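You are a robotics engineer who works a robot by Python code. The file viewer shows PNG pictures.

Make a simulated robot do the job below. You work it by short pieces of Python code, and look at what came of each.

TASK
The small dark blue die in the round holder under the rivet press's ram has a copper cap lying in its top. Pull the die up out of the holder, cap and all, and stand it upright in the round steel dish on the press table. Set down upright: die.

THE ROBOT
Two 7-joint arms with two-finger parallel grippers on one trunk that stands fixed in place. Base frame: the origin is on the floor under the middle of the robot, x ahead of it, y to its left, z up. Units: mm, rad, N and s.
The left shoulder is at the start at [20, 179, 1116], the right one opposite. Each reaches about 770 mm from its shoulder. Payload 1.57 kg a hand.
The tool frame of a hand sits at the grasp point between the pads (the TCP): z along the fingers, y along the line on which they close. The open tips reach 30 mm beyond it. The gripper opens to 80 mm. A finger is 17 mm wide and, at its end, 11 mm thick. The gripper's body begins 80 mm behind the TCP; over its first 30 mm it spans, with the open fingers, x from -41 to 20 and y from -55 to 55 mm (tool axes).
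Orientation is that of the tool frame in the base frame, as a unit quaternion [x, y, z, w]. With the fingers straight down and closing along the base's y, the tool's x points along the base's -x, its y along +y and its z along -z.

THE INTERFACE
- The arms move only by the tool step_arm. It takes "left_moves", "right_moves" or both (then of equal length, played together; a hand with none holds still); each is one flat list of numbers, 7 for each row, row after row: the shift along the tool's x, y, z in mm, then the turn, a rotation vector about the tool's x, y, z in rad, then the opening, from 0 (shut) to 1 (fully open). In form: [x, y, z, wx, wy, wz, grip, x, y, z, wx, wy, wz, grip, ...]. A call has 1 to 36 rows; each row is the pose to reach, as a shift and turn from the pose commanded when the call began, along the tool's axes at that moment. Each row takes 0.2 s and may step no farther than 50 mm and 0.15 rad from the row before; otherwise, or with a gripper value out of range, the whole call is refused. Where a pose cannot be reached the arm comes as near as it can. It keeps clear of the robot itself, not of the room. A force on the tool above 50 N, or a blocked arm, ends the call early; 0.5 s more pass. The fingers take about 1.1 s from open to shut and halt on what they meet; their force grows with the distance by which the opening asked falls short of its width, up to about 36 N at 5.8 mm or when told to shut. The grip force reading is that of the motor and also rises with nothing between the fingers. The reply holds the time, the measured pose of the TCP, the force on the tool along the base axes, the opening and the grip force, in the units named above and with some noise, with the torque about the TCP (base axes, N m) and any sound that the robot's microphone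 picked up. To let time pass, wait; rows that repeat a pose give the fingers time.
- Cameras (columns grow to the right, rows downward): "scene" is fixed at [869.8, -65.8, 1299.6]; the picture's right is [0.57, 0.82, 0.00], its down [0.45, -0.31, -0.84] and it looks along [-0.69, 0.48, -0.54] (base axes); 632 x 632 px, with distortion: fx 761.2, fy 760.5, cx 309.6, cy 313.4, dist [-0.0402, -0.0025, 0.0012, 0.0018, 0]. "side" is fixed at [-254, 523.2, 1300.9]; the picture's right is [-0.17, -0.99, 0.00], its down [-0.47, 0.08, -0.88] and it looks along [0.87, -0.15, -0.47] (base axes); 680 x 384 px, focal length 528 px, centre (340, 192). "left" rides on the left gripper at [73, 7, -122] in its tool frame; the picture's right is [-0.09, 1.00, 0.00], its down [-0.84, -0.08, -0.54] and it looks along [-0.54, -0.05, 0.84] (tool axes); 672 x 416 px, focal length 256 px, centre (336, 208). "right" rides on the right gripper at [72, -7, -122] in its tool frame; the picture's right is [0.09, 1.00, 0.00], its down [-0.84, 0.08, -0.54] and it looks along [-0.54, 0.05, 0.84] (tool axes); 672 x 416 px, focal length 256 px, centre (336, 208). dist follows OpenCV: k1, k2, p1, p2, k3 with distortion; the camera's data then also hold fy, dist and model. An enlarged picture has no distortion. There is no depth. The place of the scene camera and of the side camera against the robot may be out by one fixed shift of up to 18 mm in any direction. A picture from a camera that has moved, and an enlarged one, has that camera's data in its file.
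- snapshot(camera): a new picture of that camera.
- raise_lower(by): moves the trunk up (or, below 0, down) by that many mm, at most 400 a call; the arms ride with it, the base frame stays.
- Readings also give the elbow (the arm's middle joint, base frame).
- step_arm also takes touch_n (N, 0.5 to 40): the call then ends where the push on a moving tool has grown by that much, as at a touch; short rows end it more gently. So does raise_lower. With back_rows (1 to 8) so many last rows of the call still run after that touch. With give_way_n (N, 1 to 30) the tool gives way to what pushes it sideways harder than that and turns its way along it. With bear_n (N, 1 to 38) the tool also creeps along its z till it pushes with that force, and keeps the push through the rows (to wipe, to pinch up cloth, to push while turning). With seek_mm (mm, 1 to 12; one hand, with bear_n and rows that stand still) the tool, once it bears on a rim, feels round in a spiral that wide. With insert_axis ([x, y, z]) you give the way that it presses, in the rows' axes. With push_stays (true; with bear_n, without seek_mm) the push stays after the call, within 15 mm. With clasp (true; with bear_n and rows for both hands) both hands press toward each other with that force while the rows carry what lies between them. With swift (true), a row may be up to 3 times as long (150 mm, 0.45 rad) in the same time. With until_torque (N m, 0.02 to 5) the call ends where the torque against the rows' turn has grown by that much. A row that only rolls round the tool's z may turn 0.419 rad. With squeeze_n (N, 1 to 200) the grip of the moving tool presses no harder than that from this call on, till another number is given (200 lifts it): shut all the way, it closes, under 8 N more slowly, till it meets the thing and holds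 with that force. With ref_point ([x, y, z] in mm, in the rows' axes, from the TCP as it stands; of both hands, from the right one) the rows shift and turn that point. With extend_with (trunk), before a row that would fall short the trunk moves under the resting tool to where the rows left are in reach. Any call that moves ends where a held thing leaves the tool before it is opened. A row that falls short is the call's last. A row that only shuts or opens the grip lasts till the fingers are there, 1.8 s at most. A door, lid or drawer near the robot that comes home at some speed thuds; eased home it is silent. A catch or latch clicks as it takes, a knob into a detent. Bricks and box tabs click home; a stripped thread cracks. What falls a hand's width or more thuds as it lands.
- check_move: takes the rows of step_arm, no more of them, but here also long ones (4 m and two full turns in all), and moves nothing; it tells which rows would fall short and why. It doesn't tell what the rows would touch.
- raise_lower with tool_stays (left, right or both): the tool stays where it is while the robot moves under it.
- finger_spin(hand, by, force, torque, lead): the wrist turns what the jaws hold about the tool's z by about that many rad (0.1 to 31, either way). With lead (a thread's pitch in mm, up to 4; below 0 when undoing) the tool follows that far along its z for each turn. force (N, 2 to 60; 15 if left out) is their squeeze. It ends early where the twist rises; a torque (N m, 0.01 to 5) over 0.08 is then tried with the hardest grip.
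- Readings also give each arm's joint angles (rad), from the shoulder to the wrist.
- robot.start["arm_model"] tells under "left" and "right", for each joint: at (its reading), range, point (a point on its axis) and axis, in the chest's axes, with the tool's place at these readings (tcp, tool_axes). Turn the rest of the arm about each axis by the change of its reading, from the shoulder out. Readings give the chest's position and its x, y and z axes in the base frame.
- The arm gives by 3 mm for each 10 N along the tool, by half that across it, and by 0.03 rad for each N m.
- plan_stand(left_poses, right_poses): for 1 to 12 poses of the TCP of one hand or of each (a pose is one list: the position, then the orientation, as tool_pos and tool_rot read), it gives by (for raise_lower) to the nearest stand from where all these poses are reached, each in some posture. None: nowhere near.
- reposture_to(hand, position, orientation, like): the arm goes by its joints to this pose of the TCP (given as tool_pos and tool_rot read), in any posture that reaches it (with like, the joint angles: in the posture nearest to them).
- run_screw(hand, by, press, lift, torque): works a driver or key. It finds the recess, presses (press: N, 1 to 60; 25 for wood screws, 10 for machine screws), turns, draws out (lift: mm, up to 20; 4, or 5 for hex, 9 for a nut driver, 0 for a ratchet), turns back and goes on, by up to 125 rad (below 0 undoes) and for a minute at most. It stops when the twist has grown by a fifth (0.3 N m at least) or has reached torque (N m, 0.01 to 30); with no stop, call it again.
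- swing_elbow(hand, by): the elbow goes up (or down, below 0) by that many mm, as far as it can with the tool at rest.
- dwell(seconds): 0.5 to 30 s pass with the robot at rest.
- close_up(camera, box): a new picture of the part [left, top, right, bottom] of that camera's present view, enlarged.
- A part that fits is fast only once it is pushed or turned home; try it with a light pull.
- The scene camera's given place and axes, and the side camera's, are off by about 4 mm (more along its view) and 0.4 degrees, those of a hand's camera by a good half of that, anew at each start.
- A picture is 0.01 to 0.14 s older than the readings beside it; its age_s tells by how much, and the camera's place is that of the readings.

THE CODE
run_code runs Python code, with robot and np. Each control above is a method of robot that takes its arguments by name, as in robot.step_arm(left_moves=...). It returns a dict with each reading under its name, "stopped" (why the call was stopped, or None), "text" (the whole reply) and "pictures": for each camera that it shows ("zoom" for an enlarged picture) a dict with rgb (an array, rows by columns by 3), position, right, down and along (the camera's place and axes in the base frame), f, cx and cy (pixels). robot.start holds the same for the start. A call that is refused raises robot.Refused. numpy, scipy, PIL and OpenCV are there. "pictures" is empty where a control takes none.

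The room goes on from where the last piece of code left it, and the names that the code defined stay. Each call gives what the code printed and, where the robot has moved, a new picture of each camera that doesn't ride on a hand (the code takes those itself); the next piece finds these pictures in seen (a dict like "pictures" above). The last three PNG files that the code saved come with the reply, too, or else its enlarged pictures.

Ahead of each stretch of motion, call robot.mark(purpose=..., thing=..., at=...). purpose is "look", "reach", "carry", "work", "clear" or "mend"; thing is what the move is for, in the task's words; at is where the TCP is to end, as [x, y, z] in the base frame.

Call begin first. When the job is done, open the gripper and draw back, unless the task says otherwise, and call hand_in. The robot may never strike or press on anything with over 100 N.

Request:
begin()

```text
The code runs in /workdir/runs/start0.
t: 0.0
left_tool_pos: [219.9, 335.7, 1077.5]
left_tool_rot: [-0.001, 1.0, 0.002, 0.001]
left_ft_force: [-0.3, 0.3, 0.1]
left_wrist_torque: [0.0, 0.01, 0.0]
left_width: 79.8
left_finger_force: 0.0
left_joint angles: [0.51, 2.197, -0.19, 2.199, 2.234, -1.548, 0.398]
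left_elbow: [-36.3, 418.3, 1272.7]
right_tool_pos: [393.8, 75.8, 1024.4]
right_tool_rot: [0.0, 1.0, 0.0, 0.0]
right_ft_force: [0.8, 0.9, 0.2]
right_wrist_torque: [-0.03, 0.0, -0.01]
right_width: 80.0
right_finger_force: 0.2
right_joint angles: [1.67, 0.058, -1.288, 1.386, -1.524, 1.871, -1.792]
right_elbow: [311.4, -167.9, 1154.3]
trunk travel left (down, up): [-170.0, 400.0]
chest position: [0.7, -0.4, 1116.6]
chest axes: [[1.0, 0.0004, 0.0], [-0.0004, 1.0, 0.0], [0.0, 0.0, 1.0]]
at 0 s; pictures: scene, side
```

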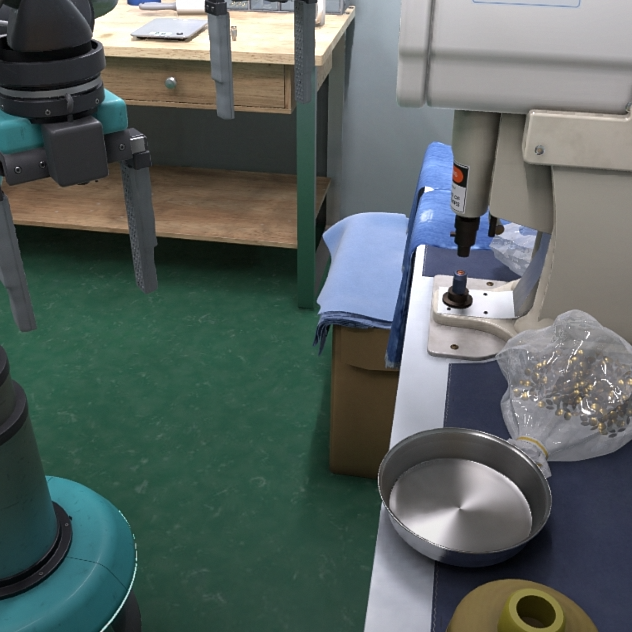

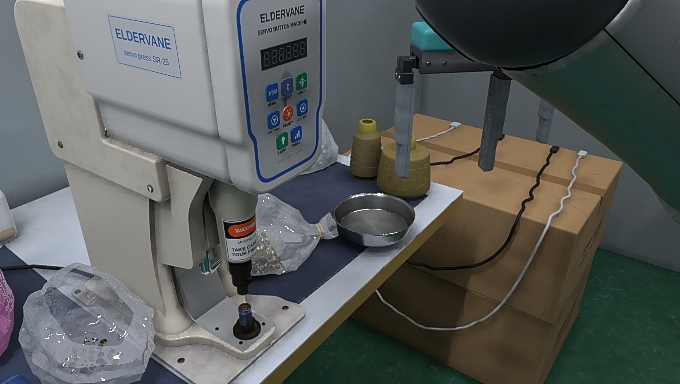

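```python
import json
print(robot.start.keys())
for k,v in robot.start.items():
    if k not in('pictures','text'): print(k, v)
for c,p in robot.start['pictures'].items():
    print(c,{k:v for k,v in p.items() if k!='rgb'})
z1=robot.close_up(camera='scene',box=[410,220,515,325])
z2=robot.close_up(camera='side',box=[195,260,308,360])
for z in (z1,z2): print({k:v for k,v in z['pictures']['zoom'].items() if k!='rgb'}, z['pictures']['zoom']['rgb'].shape, z['text'])
```

```text
dict_keys(['stopped', 'text', 't', 'left_tool_pos', 'left_tool_rot', 'left_ft_force', 'left_wrist_torque', 'left_width', 'left_finger_force', 'left_joint angles', 'left_elbow', 'right_tool_pos', 'right_tool_rot', 'right_ft_force', 'right_wrist_torque', 'right_width', 'right_finger_force', 'right_joint angles', 'right_elbow', 'trunk travel left (down, up)', 'chest position', 'chest axes', 'pictures', 'arm_model'])
stopped None
t 0.0
left_tool_pos [219.9, 335.7, 1077.5]
left_tool_rot [-0.001, 1.0, 0.002, 0.001]
left_ft_force [-0.3, 0.3, 0.1]
left_wrist_torque [0.0, 0.01, 0.0]
left_width 79.8
left_finger_force 0.0
left_joint angles [0.51, 2.197, -0.19, 2.199, 2.234, -1.548, 0.398]
left_elbow [-36.3, 418.3, 1272.7]
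right_tool_pos [393.8, 75.8, 1024.4]
right_tool_rot [0.0, 1.0, 0.0, 0.0]
right_ft_force [0.8, 0.9, 0.2]
right_wrist_torque [-0.03, 0.0, -0.01]
right_width 80.0
right_finger_force 0.2
right_joint angles [1.67, 0.058, -1.288, 1.386, -1.524, 1.871, -1.792]
right_elbow [311.4, -167.9, 1154.3]
trunk travel left (down, up) [-170.0, 400.0]
chest position [0.7, -0.4, 1116.6]
chest axes [[1.0, 0.0004, 0.0], [-0.0004, 1.0, 0.0], [0.0, 0.0, 1.0]]
arm_model {'left': {'at': [0.50911, 2.19719, -0.19059, 2.19842, 2.23367, -1.54811, 0.39724], 'range': [[-1.15192, 2.96706], [-0.40143, 2.56563], [-2.56563, 2.56563], [0.03491, 2.51327], [-2.86234, 2.86234], [-2.00713, 2.00713], [-3.00197, 3.00197]], 'point': [[20.0, 113.2, 0.0], [20.0, 179.2, 0.0], [-5.0, 250.0, 44.7], [-36.8, 418.3, 158.8], [51.5, 405.5, 174.4], [220.1, 335.0, 170.4], [220.2, 335.1, 115.4]], 'axis': [[0.0, -1.0, 0.0], [0.8732, 0.0, 0.4873], [0.2857, -0.8102, -0.5119], [0.2222, 0.5756, -0.787], [-0.9223, 0.3858, 0.0217], [-0.3859, -0.9225, -0.0018], [-0.0015, -0.0013, 1.0]], 'slides': [False, False, False, False, False, False, False], 'tcp': [220.4, 335.3, -39.6], 'tool_axes': [[-1.0, -0.0009, -0.0015], [-0.001, 1.0, 0.0013], [0.0015, 0.0013, -1.0]]}, 'right': {'at': [1.66958, 0.05707, -1.2877, 1.38614, -1.52402, 1.87187, -1.79176], 'range': [[-1.15192, 2.96706], [-0.40143, 2.56563], [-2.56563, 2.56563], [0.03491, 2.51327], [-2.86234, 2.86234], [-2.00713, 2.00713], [-3.00197, 3.00197]], 'point': [[20.0, -113.2, 0.0], [20.0, -179.2, 0.0], [106.8, -184.2, 8.6], [310.1, -168.7, 36.7], [355.6, -95.1, 63.4], [393.7, 75.2, 117.7], [393.8, 75.2, 62.7]], 'axis': [[0.0, -1.0, 0.0], [0.0985, 0.0, -0.9951], [0.9935, -0.057, 0.0984], [-0.1105, -0.2788, 0.954], [0.209, 0.9319, 0.2966], [-0.9758, 0.2188, -0.0001], [0.0001, 0.0, -1.0]],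 'slides': [False, False, False, False, False, False, False], 'tcp': [393.8, 75.2, -92.3], 'tool_axes': [[-1.0, -0.0003, -0.0001], [-0.0003, 1.0, 0.0], [0.0001, 0.0, -1.0]]}}
scene {'position': array([ 869.8,  -65.8, 1299.6]), 'right': array([0.5664, 0.8241, 0.    ]), 'down': array([ 0.4459, -0.3065, -0.841 ]), 'along': array([-0.693 ,  0.4764, -0.5411]), 'f': 761.2, 'cx': 309.6, 'cy': 313.4, 'fy': 760.5, 'dist': array([-0.0402, -0.0025,  0.0012,  0.0018,  0.    ]), 'model': 'radial', 'age_s': 0.079}
right {'position': array([ 321.3,   69.5, 1146.8]), 'right': array([-0.0924,  0.9957, -0.001 ]), 'down': array([0.837 , 0.0782, 0.5417]), 'along': array([ 0.5395,  0.0493, -0.8406]), 'f': 256.1, 'cx': 336.0, 'cy': 208.0, 'age_s': 0.088}
left {'position': array([ 147.3,  342.5, 1197.5]), 'right': array([0.0921, 0.9958, 0.0018]), 'down': array([ 0.8357, -0.0782,  0.5436]), 'along': array([ 0.5414, -0.0485, -0.8393]), 'f': 256.1, 'cx': 336.0, 'cy': 208.0, 'age_s': 0.084}
side {'position': array([-254. ,  523.2, 1300.9]), 'right': array([-0.1691, -0.9856,  0.    ]), 'down': array([-0.4655,  0.0799, -0.8814]), 'along': array([ 0.8687, -0.1491, -0.4723]), 'f': 527.5, 'cx': 340.0, 'cy': 192.0, 'age_s': 0.096}
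{'position': array([ 869.8,  -65.8, 1299.6]), 'right': array([0.5664, 0.8241, 0.    ]), 'down': array([ 0.4459, -0.3065, -0.841 ]), 'along': array([-0.693 ,  0.4764, -0.5411]), 'f': 4558.6, 'cx': -601.2, 'cy': 562.2, 'age_s': 0.079} (632, 632, 3) 5.99 times; it has an f, cx and cy of its own
{'position': array([-254. ,  523.2, 1300.9]), 'right': array([-0.1691, -0.9856,  0.    ]), 'down': array([-0.4655,  0.0799, -0.8814]), 'along': array([ 0.8687, -0.1491, -0.4723]), 'f': 2025.7, 'cx': 679.8, 'cy': -261.1, 'age_s': 0.096} (384, 680, 3) 3.84 times; it has an f, cx and cy of its own
at 0 s; pictures: 002_zoom.png, 003_zoom.png
```

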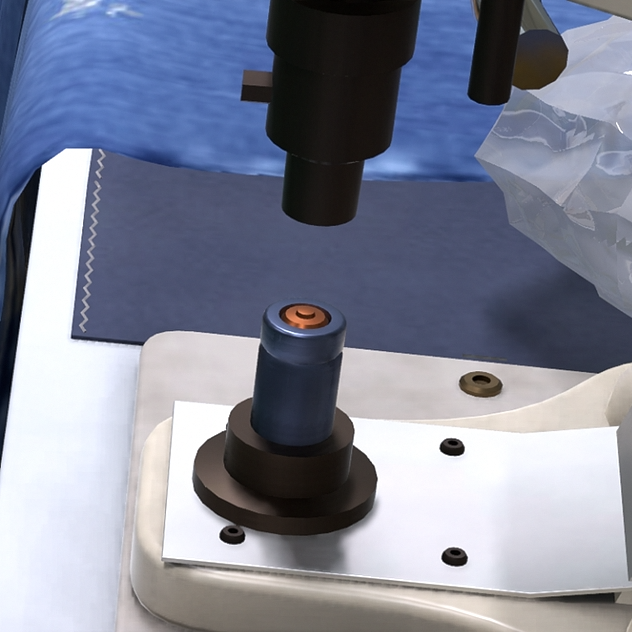

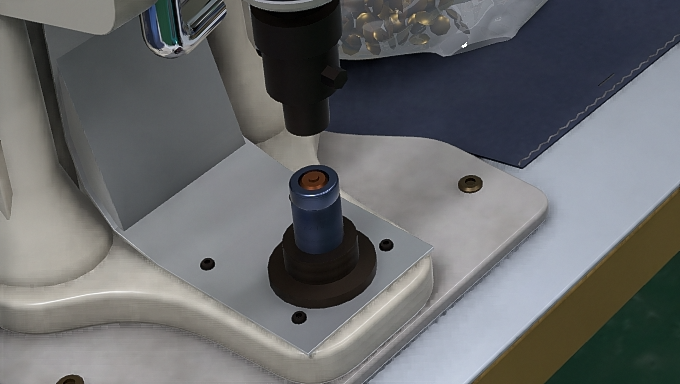

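```python
import cv2
from PIL import Image
from scipy.spatial.transform import Rotation as R
def ray(p,u,v):
    f=p['f']; fy=p.get('fy',f)
    if 'dist' in p and p['dist'] is not None:
        K=np.array([[f,0,p['cx']],[0,fy,p['cy']],[0,0,1.]])
        x,y=cv2.undistortPoints(np.array([[[u,v]]],float),K,np.array(p['dist'],float))[0,0]
    else: x,y=(u-p['cx'])/f,(v-p['cy'])/fy
    d=x*np.array(p['right'])+y*np.array(p['down'])+np.array(p['along'])
    return np.array(p['position'],float),d/np.linalg.norm(d)
def tri(*rs):
    A=np.zeros((3,3));b=np.zeros(3)
    for o,d in rs:
        M=np.eye(3)-np.outer(d,d);A+=M;b+=M@o
    X=np.linalg.solve(A,b)
    return X,[round(float(np.linalg.norm(np.cross(X-o,d))),2) for o,d in rs]
def onz(r,z):
    o,d=r; return o+d*(z-o[2])/d[2]
def proj(p,X):
    X=np.atleast_2d(X)-np.array(p['position'])
    x=X@p['right']/(X@p['along']);y=X@p['down']/(X@p['along'])
    if 'dist' in p:
        k1,k2,p1,p2,k3=p['dist'];r2=x*x+y*y;s=1+k1*r2+k2*r2**2
        x,y=x*s+2*p1*x*y+p2*(r2+2*x*x),y*s+p1*(r2+2*y*y)+2*p2*x*y
    return np.c_[p['f']*x+p['cx'],p.get('fy',p['f'])*y+p['cy']]
np.set_printoptions(precision=2,suppress=True)
Z1=z1['pictures']['zoom'];Z2=z2['pictures']['zoom']
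S=robot.start['pictures']
for n,a,b in [('cap',(305,314),(314,178)),('ram bottom',(319.5,213),(307,124)),('rivet scr1',(232,534),(386,244)),('scr2',(452,446),(207,264)),('flange',(285,478),(322,263))]:
    print(n,tri(ray(Z1,*a),ray(Z2,*b)))
print('dish',tri(ray(S['scene'],461,508),ray(S['side'],373,224)))
z3=robot.close_up(camera='scene',box=[365,405,565,605])
z4=robot.close_up(camera='side',box=[318,185,431,249])
z5=robot.close_up(camera='side',box=[190,280,303,344])
Image.fromarray(np.vstack([S['left']['rgb'],S['right']['rgb']])).save('hands.png')
Image.fromarray(np.vstack([z4['pictures']['zoom']['rgb'],z5['pictures']['zoom']['rgb']])).save('sides.png')
Image.fromarray(z3['pictures']['zoom']['rgb']).save('dish.png')
```

```text
cap (array([302.89, 553.38, 835.79]), [2.79, 2.79])
ram bottom (array([302.95, 553.8 , 859.31]), [2.75, 2.75])
rivet scr1 (array([311.51, 530.82, 794.74]), [3.09, 3.09])
scr2 (array([311.88, 594.13, 794.65]), [3.04, 3.04])
flange (array([303.4 , 553.49, 796.47]), [3.23, 3.23])
dish (array([554.7 , 319.22, 786.34]), [3.54, 3.54])
at 0 s; pictures: hands.png, sides.png, dish.png
```

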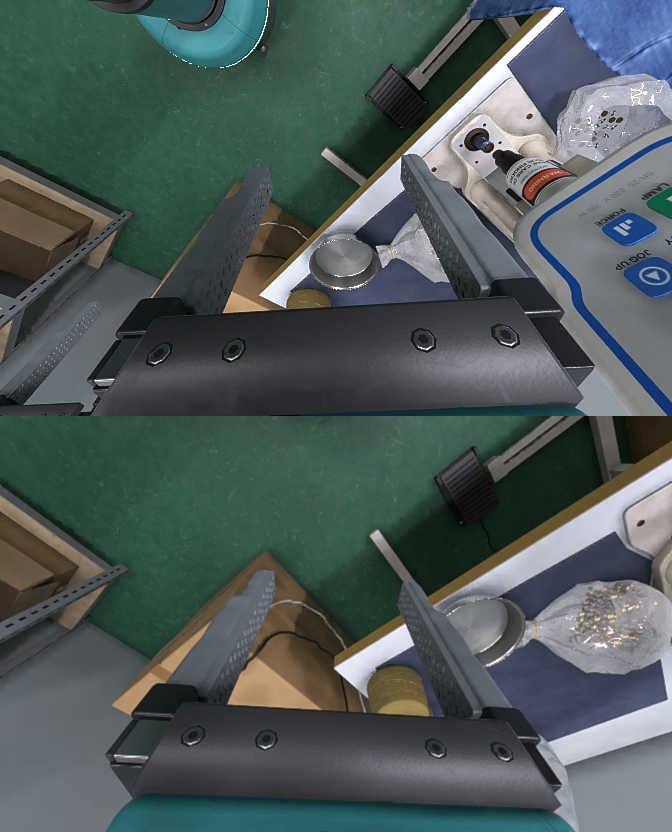

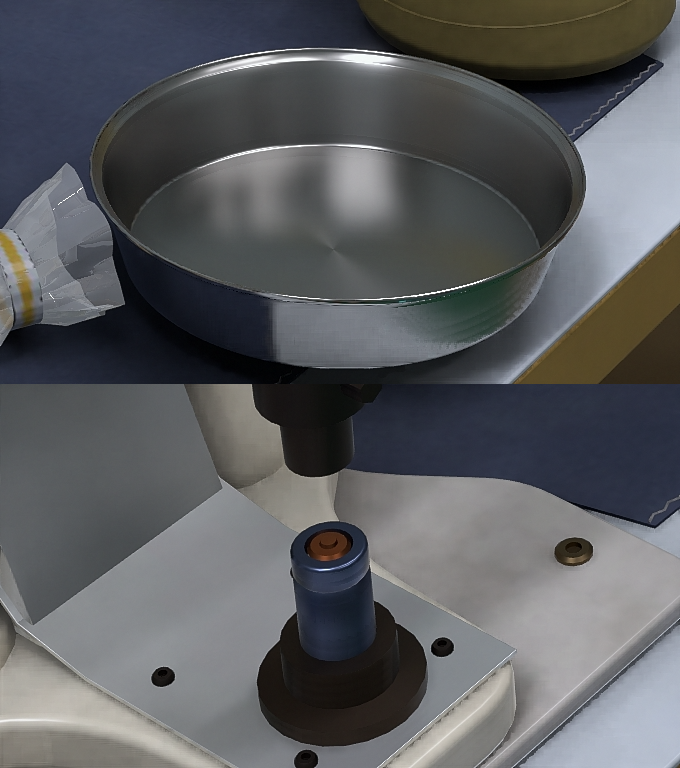

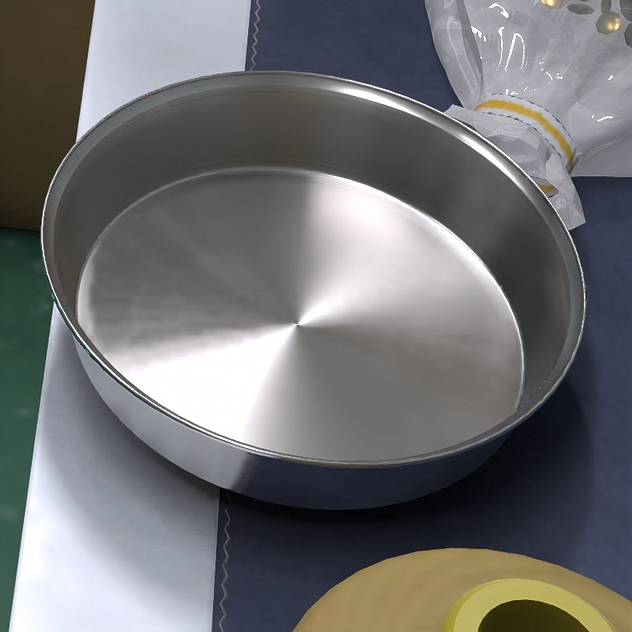

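```python
Z3=z3['pictures']['zoom'];Z4=z4['pictures']['zoom'];Z5=z5['pictures']['zoom']
print('dish centre',tri(ray(Z3,298,324),ray(Z4,333,247)))
zl=robot.close_up(camera='left',box=[430,110,542,180])['pictures']['zoom']
zl2=robot.close_up(camera='left',box=[290,226,402,296])['pictures']['zoom']
zr=robot.close_up(camera='right',box=[420,170,550,255])['pictures']['zoom']
Image.fromarray(np.vstack([zl['rgb'],zl2['rgb'],zr['rgb']])).save('hands.png')
zs=robot.close_up(camera='scene',box=[370,0,632,262])['pictures']['zoom']
zs2=robot.close_up(camera='side',box=[120,120,400,300])['pictures']['zoom']
Image.fromarray(zs['rgb']).save('a.png');Image.fromarray(zs2['rgb']).save('b.png')
```

```text
dish centre (array([552.42, 319.61, 783.41]), [2.9, 2.9])
at 0 s; pictures: hands.png, a.png, b.png
```

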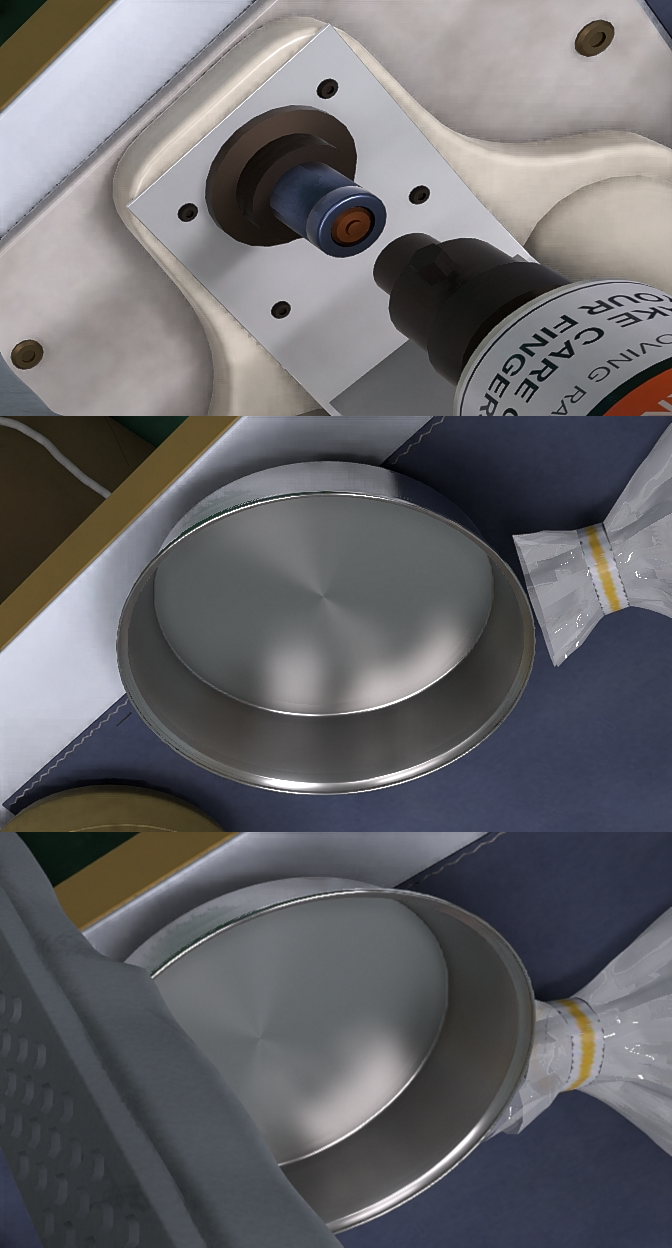

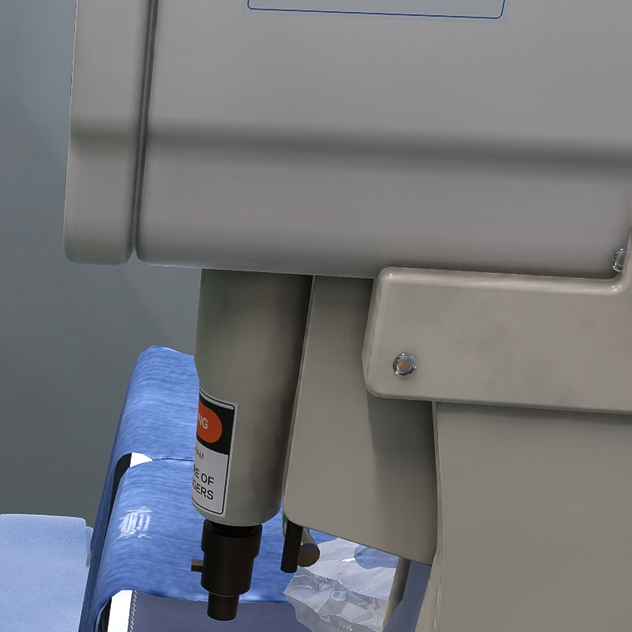

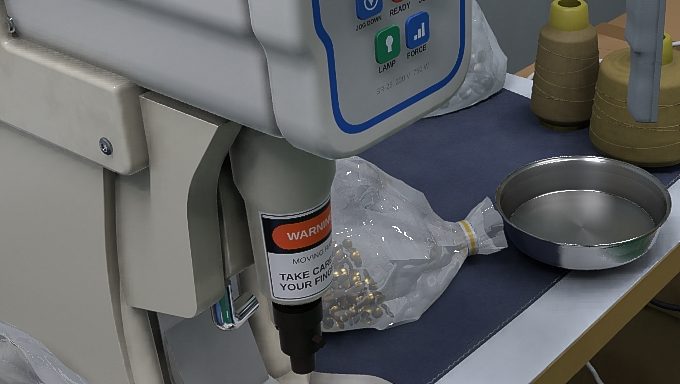

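```python
from scipy.optimize import least_squares
obs={
'cap':[('scene',Z1,305,313),('side',Z5,328,157),('left',zl,353,227)],
's1':[('scene',Z1,232,533),('side',Z5,442,261),('left',zl,188,213)],
's2':[('scene',Z1,452,445),('side',Z5,163,291),('left',zl,420,195)],
's3':[('scene',Z1,455,555),('left',zl,281,310)],
's4':[('side',Z5,306,374),('left',zl,328,89)],
'b1':[('side',Z5,574,164),('left',zl,27,354),('scene',S['scene'],454.5,346)],
'b2':[('scene',Z1,480,380),('left',zl,595,37)],
'c1':[('scene',Z1,162,560),('side',Z5,516,267),('left',zl,129,206)],
'c2':[('scene',Z1,174,401),('side',Z2,309,354),('left',zl,331,25)],
'dish':[('scene',Z3,298,324),('side',Z4,333,247),('left',zl2,324,181),('right',zr,262,210)],
}
cams=['scene','side','left','right']
def corr(p,dp,dr,shared=None):
    # dp, dr in camera axes
    q=dict(p);A=np.c_[p['right'],p['down'],p['along']]
    A2=A@R.from_rotvec(dr).as_matrix()
    q['position']=np.array(p['position'])+A@dp+(shared if shared is not None else 0)
    q['right'],q['down'],q['along']=A2.T
    return q
def BA(obs):
    names=list(obs)
    X0=np.array([tri(*[ray(p,u,v) for c,p,u,v in obs[n]])[0] for n in names])
    def cp(x,c,p):
        i=cams.index(c);return corr(p,x[3+6*i:6+6*i],x[6+6*i:9+6*i],x[:3] if i<2 else None)
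    def res(x):
        r=list(x[:3]/9)
        for i in range(4):
            s=(np.array([2.5,2.5,4]),0.005) if i<2 else (np.array([1.5,1.5,2]),0.003)
            r+=list(x[3+6*i:6+6*i]/s[0])+list(x[6+6*i:9+6*i]/s[1])
        for k,n in enumerate(names):
            for c,p,u,v in obs[n]:
                r+=list((proj(cp(x,c,p),x[27+3*k:30+3*k])[0]-[u,v])/1.5)
        return np.array(r)
    s=least_squares(res,np.r_[np.zeros(27),X0.ravel()],x_scale='jac')
    cov=np.linalg.inv(s.jac.T@s.jac);sd=np.sqrt(np.diag(cov))
    print('cost',s.cost,'shift',s.x[:3])
    for i in range(4): print(cams[i],s.x[3+6*i:6+6*i],np.degrees(s.x[6+6*i:9+6*i]))
    P={n:s.x[27+3*k:30+3*k] for k,n in enumerate(names)}
    for k,n in enumerate(names): print(n,P[n],sd[27+3*k:30+3*k])
    return P,(lambda c,p:cp(s.x,c,p))
P,C=BA(obs)
fw=P['s2']-P['s4']+P['s3']-P['s1'];print(np.degrees(np.arctan2(fw[1],fw[0])), np.degrees(np.arctan2(*(P['c2']-P['c1'])[1::-1]))-90)
f1=robot.close_up(camera='scene',box=[195,20,325,150])['pictures']['zoom']
f2=robot.close_up(camera='scene',box=[0,200,170,370])['pictures']['zoom']
f3=robot.close_up(camera='side',box=[380,90,570,197])['pictures']['zoom']
def draw(c,p,pts,col=(255,0,0),im=None,r=2):
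    im=np.ascontiguousarray(p['rgb']).copy() if im is None else im
    for u,v in proj(C(c,p),np.array(pts)): 
        if abs(u)<1e4 and abs(v)<1e4: cv2.circle(im,(int(round(u)),int(round(v))),r,col,-1)
    return im
tips=[]
for h in('left','right'):
    T=np.array(robot.start[h+'_tool_pos']);Rm=R.from_quat(robot.start[h+'_tool_rot']).as_matrix()
    for y in(-40,40):
        for x in (-8.5,0,8.5):
            for z in (0,30): tips.append(T+Rm@[x,y,z])
Image.fromarray(draw('scene',f1,tips)).save('a.png');Image.fromarray(draw('scene',f2,tips)).save('b.png');Image.fromarray(draw('side',f3,tips)).save('c.png')
```

```text
cost 4.817357358539938 shift [-4.02  6.84 -8.03]
scene [ 0.76 -0.1   0.96] [0.02 0.16 0.14]
side [ 0.38  0.62 -0.24] [-0.02  0.21 -0.06]
left [-0.16 -0.16 -0.29] [ 0.04  0.09 -0.02]
right [-0.09  0.38  0.07] [-0.04 -0.01  0.02]
cap [300.7  559.73 827.28] [1.7  2.17 2.61]
s1 [309.08 536.93 786.3 ] [1.71 2.11 2.68]
s2 [309.89 600.1  786.18] [1.73 2.33 2.74]
s3 [341.18 568.78 786.18] [1.75 2.23 2.67]
s4 [277.94 568.24 786.15] [1.73 2.22 2.77]
b1 [356.34 503.3  770.23] [1.87 2.04 2.79]
b2 [275.61 646.73 769.93] [1.74 2.66 3.  ]
c1 [306.2  520.44 784.41] [1.7  2.07 2.67]
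c2 [261.14 565.5  785.07] [1.68 2.24 2.81]
dish [548.92 324.96 775.55] [2.04 1.79 2.46]
44.84945285701535 45.00505360799349
at 0 s; pictures: a.png, b.png, c.png
```

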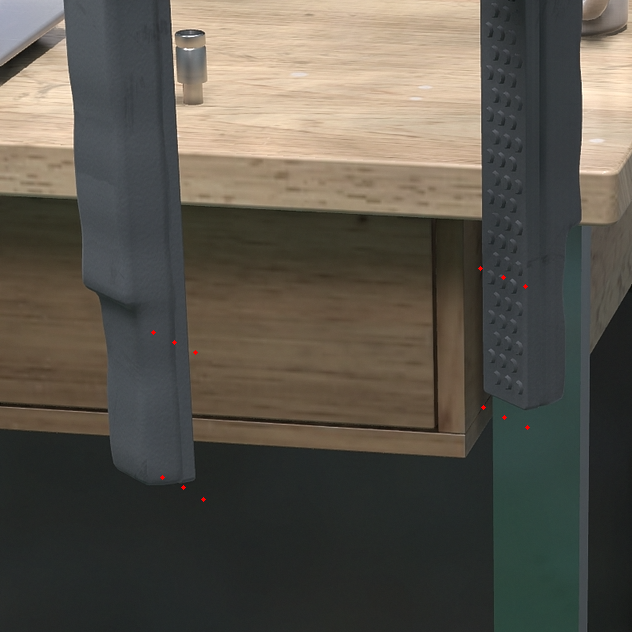

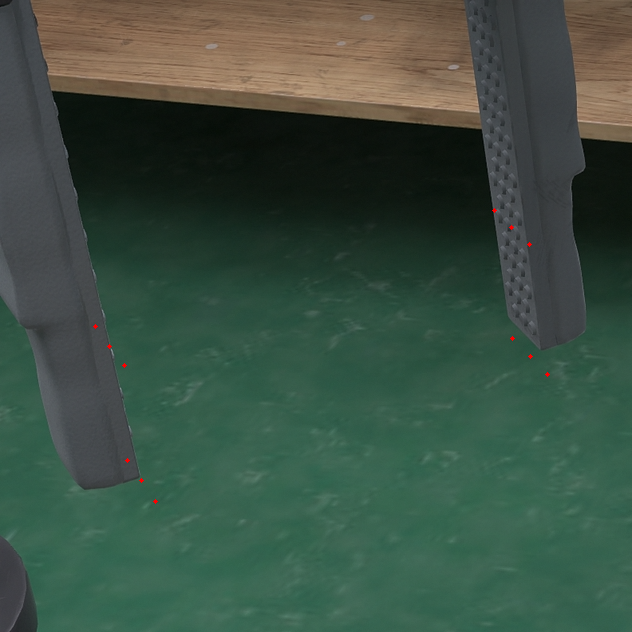

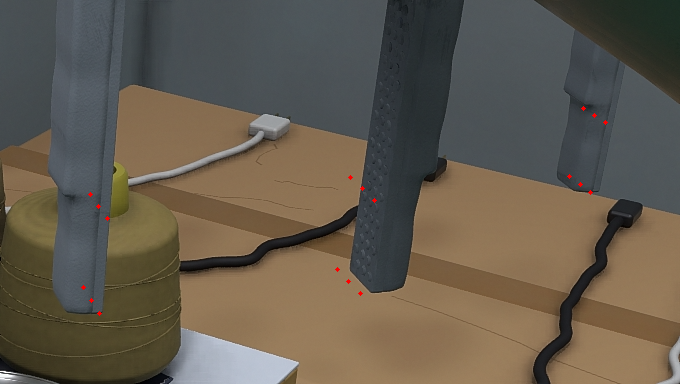

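```python
def circ(c,r,z,n=60):
    a=np.linspace(0,2*np.pi,n,endpoint=False);return np.c_[c[0]+r*np.cos(a),c[1]+r*np.sin(a),np.full(n,z)]
ax=P['cap'][:2]
def axis_z(c,p,u,v,ax=ax):
    o,d=ray(C(c,p),u,v);t=(np.array(ax)-o[:2])@d[:2]/(d[:2]@d[:2]);return (o+t*d)[2]
def vplane(c,p,u,v,off=0):
    n=np.array([1,-1,0])/2**.5;o,d=ray(C(c,p),u,v);t=((P['cap']-o)@n+off)/(d@n);X=o+t*d
    return round((X-P['cap'])@np.array([1,1,0])/2**.5,1),round(X[2],1)
sc=(P['cap']-C('scene',Z1)['position'])@Z1['along']/Z1['f'];print('mm/px',sc,'die d',85*sc,'collar',128*sc,'ram',75*sc,125*sc)
print('die top',axis_z('scene',Z1,305,317),'collar top',axis_z('scene',Z1,290,429),'ram bot',axis_z('scene',Z1,319.5,210))
for off in(0,40,60): print('head front-bottom',off,vplane('scene',zs,66,260,off))
print('sleeve bottom front',vplane('scene',zs,193,505),'set screw',vplane('scene',zs,191,567))
# dish rim fit
rim=[('scene',Z3,[(41,235),(265,70),(586,300),(350,467),(100,121),(500,152),(130,398),(520,422)]),('side',Z4,[(90,172),(335,48),(586,185),(330,305)]),('left',zl2,[(117,232),(330,75),(536,215),(325,379)])]
def rr(x): return [np.linalg.norm(onz(ray(C(c,p),u,v),x[2])[:2]-x[:2])-x[3] for c,p,l in rim for u,v in l]
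s=least_squares(rr,[549,325,810,80]);print('rim',s.x,np.abs(s.fun).max())
pts=np.vstack([circ(ax,8.6,826),circ(ax,13,800.5),circ(ax,7.5,850.5)])
Image.fromarray(draw('scene',Z1,pts,r=1)).save('a.png')
Image.fromarray(np.vstack([draw('side',Z5,pts,r=1)[:,:672],draw('left',zl,pts,r=1)])).save('b.png')
for u,v in[(365,631),(418,246)]: print('table edge',onz(ray(C('scene',S['scene']),u,v),765))
sp=robot.close_up(camera='scene',box=[214,14,254,54])['pictures']['zoom'];Image.fromarray(sp['rgb']).save('c.png')
```

```text
mm/px 0.2054600441041096 die d 17.464103748849315 collar 26.298885645326028 ram 15.409503307808219 25.682505513013698
die top 826.3447677080194 collar top 799.4280298539218 ram bot 851.3039070038869
head front-bottom 0 (np.float64(-90.4), np.float64(1030.1))
head front-bottom 40 (np.float64(-87.9), np.float64(1042.6))
head front-bottom 60 (np.float64(-86.6), np.float64(1048.8))
sleeve bottom front (np.float64(-20.0), np.float64(911.0)) set screw (np.float64(-17.7), np.float64(876.9))
rim [548.69 324.86 804.43  75.55] 2.0324565186865016
table edge [592.81 182.95 765.  ]
table edge [132.3  645.47 765.  ]
at 0 s; pictures: a.png, b.png, c.png
```

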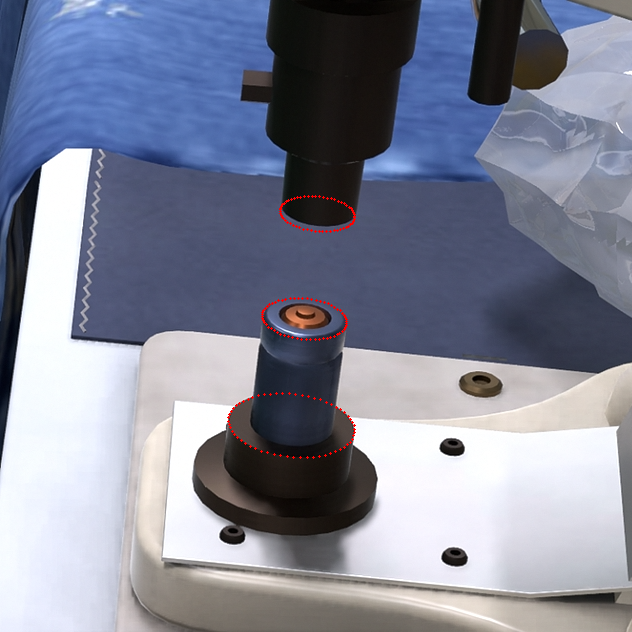

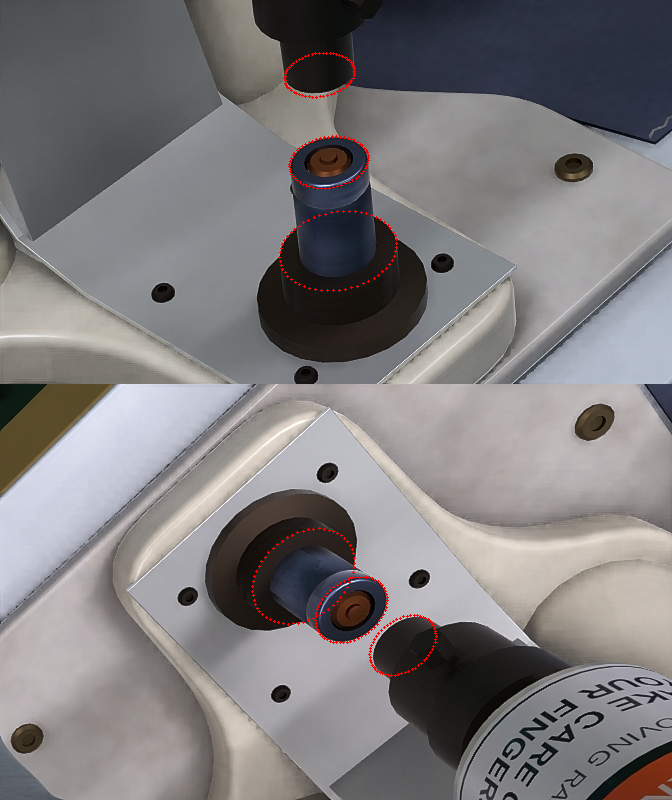

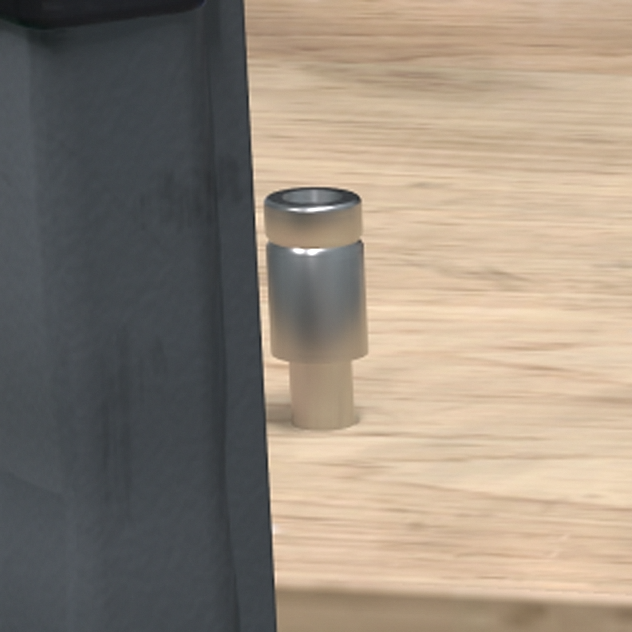

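```python
from scipy.spatial.transform import Slerp
def ori(yaw,pitch):
    a,b=np.radians([yaw,pitch]);z=np.array([np.cos(a)*np.cos(b),np.sin(a)*np.cos(b),-np.sin(b)]);y=np.array([-np.sin(a),np.cos(a),0]);return R.from_matrix(np.c_[np.cross(y,z),y,z])
cmd={'p':np.array(robot.start['left_tool_pos']),'R':R.from_quat(robot.start['left_tool_rot'])}
def rows(poses,base=None):
    b=base or cmd;out=[]
    for p,Rr,g in poses: out+=list(b['R'].inv().apply(p-b['p']))+list((b['R'].inv()*Rr).as_rotvec())+[g]
    return [float(x) for x in out]
def show(r):
    print({k:r[k] for k in('t','stopped','left_tool_pos','left_tool_rot','left_ft_force','left_wrist_torque','left_width','left_finger_force','left_joint angles','left_elbow','chest position') if k in r})
    for k in r:
        if 'sound' in k: print(k,r[k])
def go(poses,**kw):
    r=robot.step_arm(left_moves=rows(poses),**kw)
    if not r['stopped']: cmd['p'],cmd['R']=np.array(poses[-1][0]),poses[-1][1]
    else: cmd['p'],cmd['R']=np.array(r['left_tool_pos']),R.from_quat(r['left_tool_rot'])
    show(r);return r
def mj(n):
    t=np.arange(1,n+1)/n;return 10*t**3-15*t**4+6*t**5
def ss(n):
    t=np.arange(1,n+1)/n;return 3*t**2-2*t**3
def bez(pts,s):
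    pts=[np.array(p,float) for p in pts]
    while len(pts)>1: pts=[a+(b-a)*s for a,b in zip(pts,pts[1:])]
    return pts[0]
Rg=ori(45,30);zt=Rg.apply([0,0,1]);U=np.array([1,1,0])/2**.5
G=np.r_[ax,816]-18*zt;PRE=G-50*zt
sl=Slerp([0,1],R.concatenate([cmd['R'],Rg]))
path1=[(bez([cmd['p'],PRE-70*zt,PRE],s),sl(min(s,1)),1-0.5*s) for s in ss(16)]
print(G,PRE)
print(robot.check_move(left_moves=rows(path1))['text'])
for yaw in(10,20,30):
    Rd=ori(yaw,30);D=np.r_[P['dish'][:2],805]-18*Rd.apply([0,0,1])
    rest=[(G,Rg,.5),(G+[0,0,18],Rg,.5),(G+[0,0,18]-50*U,Rg,.5),(D+[0,0,55],Rd,.5),(D,Rd,.5)]
    print(yaw,robot.check_move(left_moves=rows(path1+rest))['text'])
```

```text
[289.68 548.71 825.  ] [259.06 518.09 850.  ]
every row is in reach
10 every row is in reach
20 every row is in reach
30 every row is in reach
at 0 s; pictures: scene, side
```

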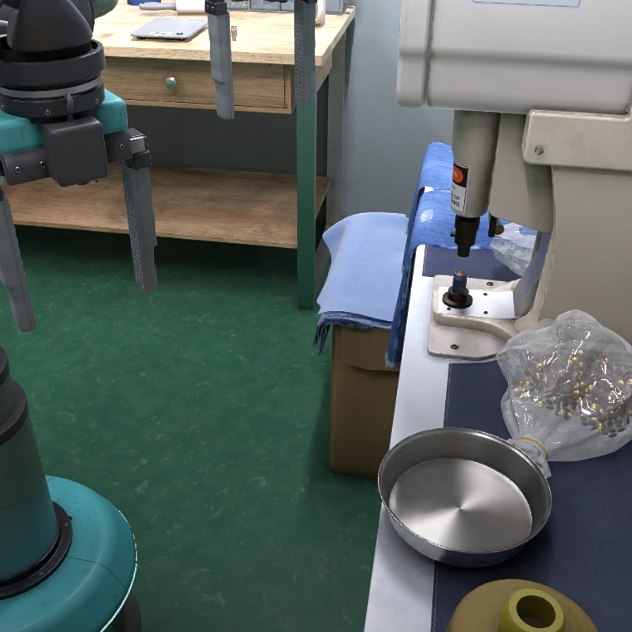

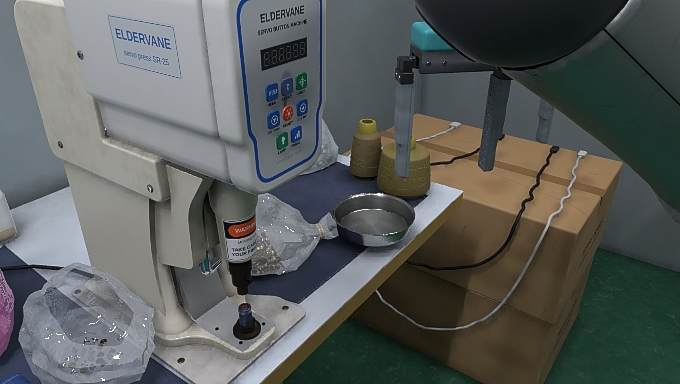

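```python
robot.mark(purpose='reach',thing='small dark blue die',at=[float(x) for x in G])
r=go(path1);print(r['text'])
L1=robot.snapshot(camera='left')['pictures']['left']
u,v=proj(L1,np.r_[ax,820])[0];print(u,v)
L1z=robot.close_up(camera='left',box=[int(u-105),int(v-65),int(u+105),int(v+65)])['pictures']['zoom']
s1=robot.close_up(camera='scene',box=[360,200,500,340])['pictures']['zoom']
pts=np.vstack([circ(ax,8.6,826.3),circ(ax,13,799.5),circ(ax,7.5,851.8)])
Image.fromarray(np.vstack([L1['rgb'],L1z['rgb'],draw('left',L1z,pts,r=1)])).save('a.png');Image.fromarray(s1['rgb']).save('b.png')
```

```text
{'t': 3.5, 'stopped': None, 'left_tool_pos': [260.2, 517.5, 849.4], 'left_tool_rot': [-0.333, 0.8, 0.189, 0.462], 'left_ft_force': [0.7, -0.4, 0.6], 'left_wrist_torque': [0.02, 0.02, 0.01], 'left_width': 40.2, 'left_finger_force': 0.0, 'left_joint angles': [1.393, 1.972, -2.159, 2.274, -0.195, -1.011, 1.995], 'left_elbow': [-73.7, 456.0, 1118.3], 'chest position': [0.8, -0.4, 1116.6]}
t: 3.5
left_tool_pos: [260.2, 517.5, 849.4]
left_tool_rot: [-0.333, 0.8, 0.189, 0.462]
left_ft_force: [0.7, -0.4, 0.6]
left_wrist_torque: [0.02, 0.02, 0.01]
left_width: 40.2
left_finger_force: 0.0
left_joint angles: [1.393, 1.972, -2.159, 2.274, -0.195, -1.011, 1.995]
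left_elbow: [-73.7, 456.0, 1118.3]
right_tool_pos: [393.9, 75.8, 1024.4]
right_tool_rot: [0.0, 1.0, 0.0, 0.0]
right_ft_force: [0.6, -0.5, -0.5]
right_wrist_torque: [0.01, 0.02, -0.03]
right_width: 80.0
right_finger_force: 0.1
right_joint angles: [1.67, 0.056, -1.288, 1.386, -1.524, 1.871, -1.792]
right_elbow: [311.4, -167.9, 1154.3]
left joints allow a turn about the tool's z of: [6.283, -1.92]
trunk travel left (down, up): [-170.0, 400.0]
chest position: [0.8, -0.4, 1116.6]
chest axes: [[1.0, 0.0, -0.0001], [0.0, 1.0, 0.0], [0.0001, 0.0, 1.0]]
338.03853059980077 163.3555505194275
at 4 s; pictures: scene, side, a.png, b.png
```

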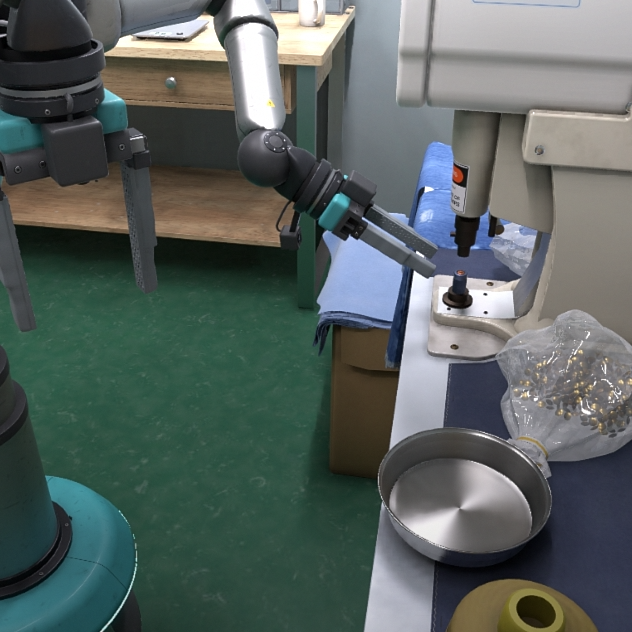

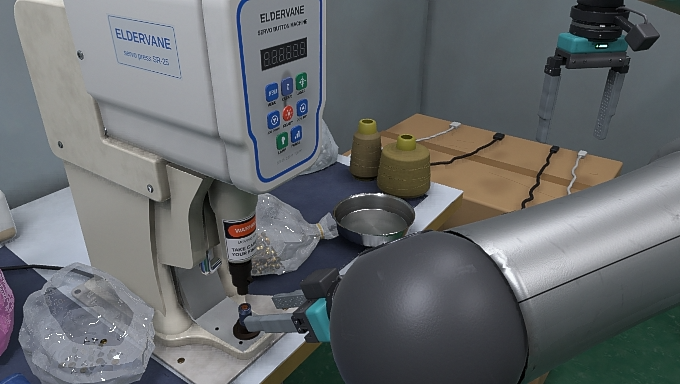

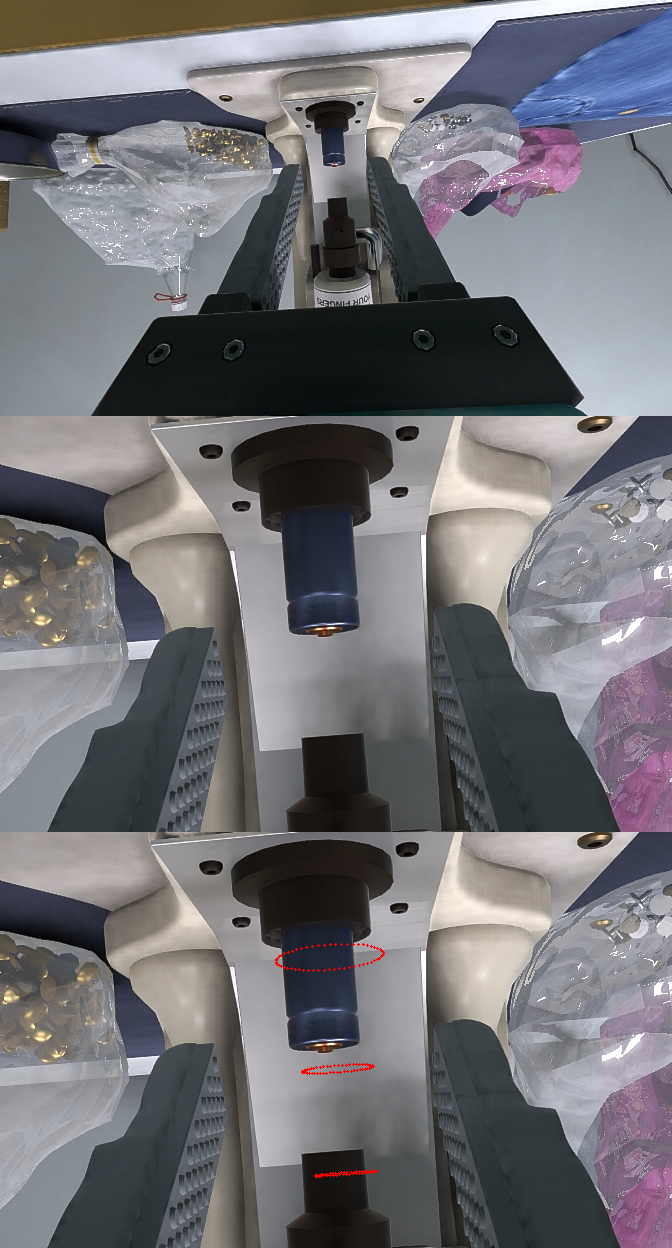

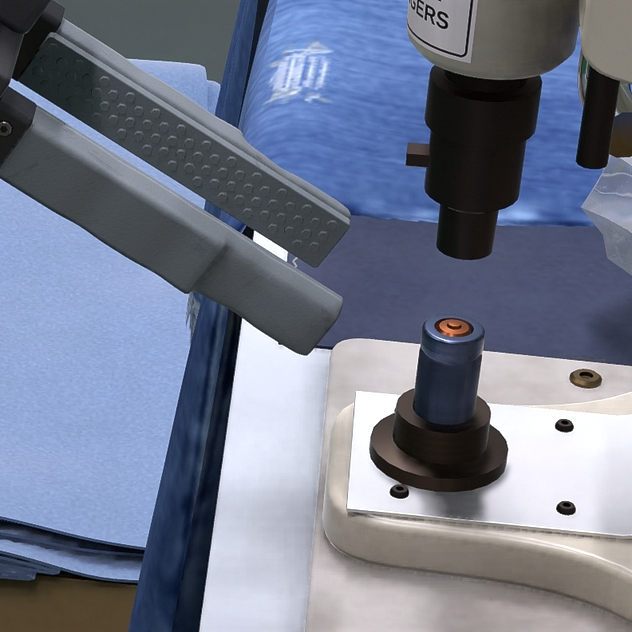

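```python
L1a=robot.close_up(camera='left',box=[278,92,390,162])['pictures']['zoom']
L1b=robot.close_up(camera='left',box=[278,140,390,210])['pictures']['zoom']
d1=robot.close_up(camera='side',box=[215,280,328,344])['pictures']['zoom']
print({k:v for k,v in L1a.items() if k!='rgb'});print({k:v for k,v in L1b.items() if k!='rgb'});print(L1z['position'],L1['position'])
T=np.array(r['left_tool_pos']);Rm=R.from_quat(r['left_tool_rot'])
print(Rm.inv().apply(L1a['position']-T),np.degrees((Rm*Rg.inv()).as_rotvec()))
tips=[T+Rm.apply([x,y,z]) for y in(-20.1,20.1) for x in(-8.5,0,8.5) for z in(0,30)]
Image.fromarray(L1a['rgb']).save('a.png');Image.fromarray(np.vstack([draw('left',L1b,tips),draw('side',d1,tips)[:,:672]])).save('b.png');Image.fromarray(draw('scene',s1,tips)).save('c.png')
```

```text
{'position': array([155. , 422.3, 845.5]), 'right': array([-0.67,  0.74,  0.08]), 'down': array([ 0.02, -0.09,  1.  ]), 'along': array([0.74, 0.67, 0.04]), 'f': 1521.7, 'cx': 347.9, 'cy': 689.4, 'age_s': 0.082}
{'position': array([155. , 422.3, 845.5]), 'right': array([-0.67,  0.74,  0.08]), 'down': array([ 0.02, -0.09,  1.  ]), 'along': array([0.74, 0.67, 0.04]), 'f': 1521.7, 'cx': 347.9, 'cy': 404.1, 'age_s': 0.082}
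[155.  422.3 845.5] [155.  422.3 845.5]
[  74.43    7.15 -120.64] [-0.29 -0.13  0.02]
at 4 s; pictures: a.png, b.png, c.png
```

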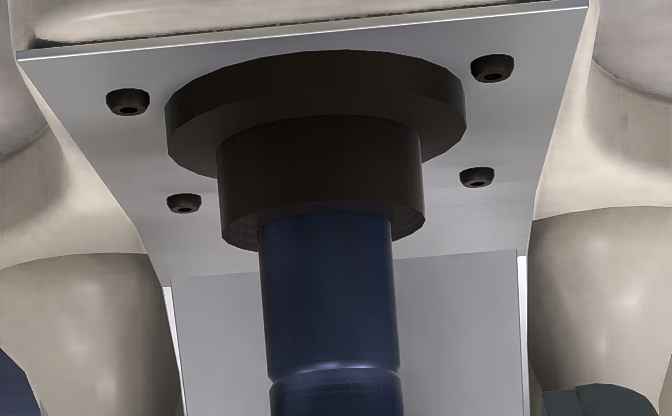

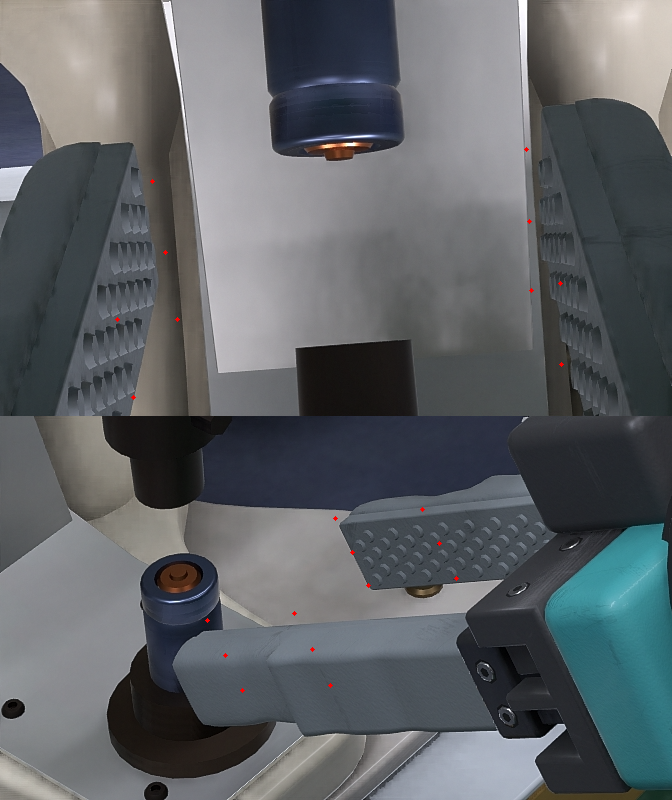

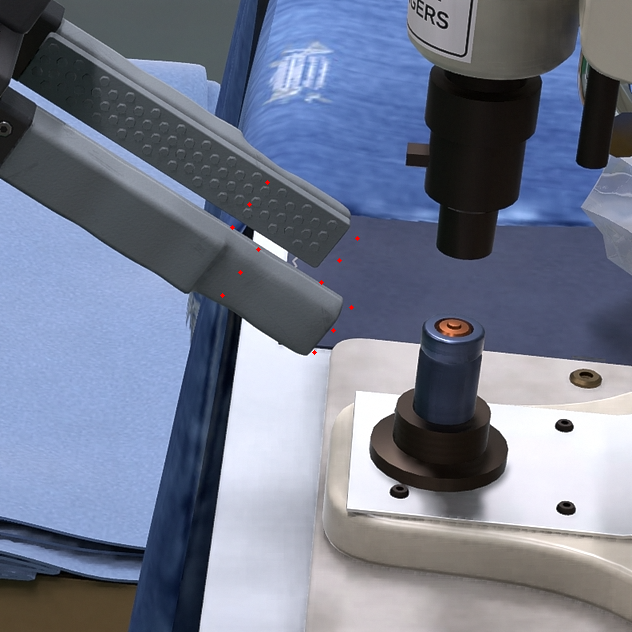

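```python
obs2={k:list(v) for k,v in obs.items()}
obs2['cap']+=[('l1',L1b,339,157)]
obs2['s1']+=[('l1',L1a,128,109)];obs2['s4']+=[('l1',L1a,493,75)];obs2['s3']+=[('l1',L1a,185,209)];obs2['s2']+=[('l1',L1a,478,183)]
obs2['c1']+=[('l1',L1a,17,58)];obs2['c2']+=[('l1',L1a,588,6)]
obs2['b1']+=[('l1',L1,226,99)];obs2['b2']+=[('l1',L1z,595,11)]
fobs=[('l1',L1b,133,143,1,-1),('l1',L1b,157,278,-1,-1),('l1',L1b,541,105,1,1),('l1',L1b,542,243,-1,1),('side',d1,340,109,-1,-1),('side',d1,370,173,1,-1),('scene',s1,351,221,-1,1),('scene',s1,316,267,1,1)]
cams=['scene','side','left','right','l1']
def BA2(obs,T,Rm):
    names=list(obs);N=3+6*5+3
    X0=np.array([P[n] for n in names])
    def cp(x,c,p):
        i=cams.index(c);return corr(p,x[3+6*i:6+6*i],x[6+6*i:9+6*i],x[:3] if i<2 else None)
    def res(x):
        r=list(x[:3]/9)
        for i in range(5):
            s=(np.array([2.5,2.5,4]),0.005) if i<2 else (np.array([2.5,2.5,3]),0.004)
            r+=list(x[3+6*i:6+6*i]/s[0])+list(x[6+6*i:9+6*i]/s[1])
        r+=list((x[15:18]-x[27:30])/1.5)+list((x[18:21]-x[30:33])/0.003)
        r+=list(x[33:36]/[0.7,0.5,1.5])
        for c,p,u,v,a,b in fobs:
            r+=list((proj(cp(x,c,p),T+Rm.apply([a*(8.5+x[33]),b*(20.1+x[34]),30+x[35]]))[0]-[u,v])/2.5)
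        for k,n in enumerate(names):
            for c,p,u,v in obs[n]:
                r+=list((proj(cp(x,c,p),x[N+3*k:N+3+3*k])[0]-[u,v])/1.5)
        return np.array(r)
    s=least_squares(res,np.r_[np.zeros(N),X0.ravel()],x_scale='jac')
    sd=np.sqrt(np.diag(np.linalg.inv(s.jac.T@s.jac)))
    print('cost',s.cost,'shift',s.x[:3],'finger',s.x[33:36],s.fun[42:58])
    for i in range(5): print(cams[i],s.x[3+6*i:6+6*i],np.degrees(s.x[6+6*i:9+6*i]))
    Q={n:s.x[N+3*k:N+3+3*k] for k,n in enumerate(names)}
    for k,n in enumerate(names): print(n,Q[n],sd[N+3*k:N+3+3*k])
    return Q,(lambda c,p:cp(s.x,c,p))
P2,C=BA2(obs2,T,Rm)
ax=P2['cap'][:2]
print('die top',axis_z('l1',L1b,338,148,ax),'cap top',axis_z('l1',L1b,339,159,ax),'ram',axis_z('l1',L1b,353,344,ax),'collar',axis_z('l1',L1a,323,226,ax))
print('die rim centre',tri(ray(C('l1',L1b),338,148),ray(C('scene',Z1),305,317),ray(C('side',Z5),329.5,161)))
```

```text
cost 21.99570682641483 shift [-2.3   6.21 -9.25] finger [-0.49  1.02 -0.31] [ 0.05 -0.4   0.3  -0.05 -0.44  0.54  0.62  1.14 -0.79 -0.12 -0.2  -0.4
 -0.75  2.37 -0.25  0.55]
scene [ 0.48 -0.11  2.94] [-0.08  0.28 -0.12]
side [ 0.42 -0.06  1.3 ] [ 0.02  0.16 -0.11]
left [-0.29  2.5   3.01] [ 0.05  0.12 -0.09]
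right [-0.74  1.87  0.5 ] [-0.12 -0.06  0.07]
l1 [0.32 3.77 5.3 ] [ 0.04  0.05 -0.03]
cap [304.11 559.07 826.32] [0.72 0.72 0.59]
s1 [312.67 536.34 785.29] [0.75 0.71 0.66]
s2 [313.23 599.51 785.35] [0.75 0.82 0.68]
s3 [344.56 568.2  785.38] [0.8  0.78 0.68]
s4 [281.27 567.64 785.31] [0.74 0.78 0.68]
b1 [359.94 502.82 769.11] [1.   0.76 0.95]
b2 [279.   646.12 768.84] [0.75 1.   0.82]
c1 [309.94 519.74 783.25] [0.75 0.69 0.66]
c2 [264.59 565.07 783.51] [0.7  0.77 0.68]
dish [552.08 324.96 775.08] [1.37 0.96 1.24]
die top 825.2525631124169 cap top 826.6660510344668 ram 850.5467214799564 collar 798.819377019136
die rim centre (array([304.22, 559.05, 825.19]), [0.09, 0.07, 0.09])
at 4 s; pictures: none, as the robot has not moved
```

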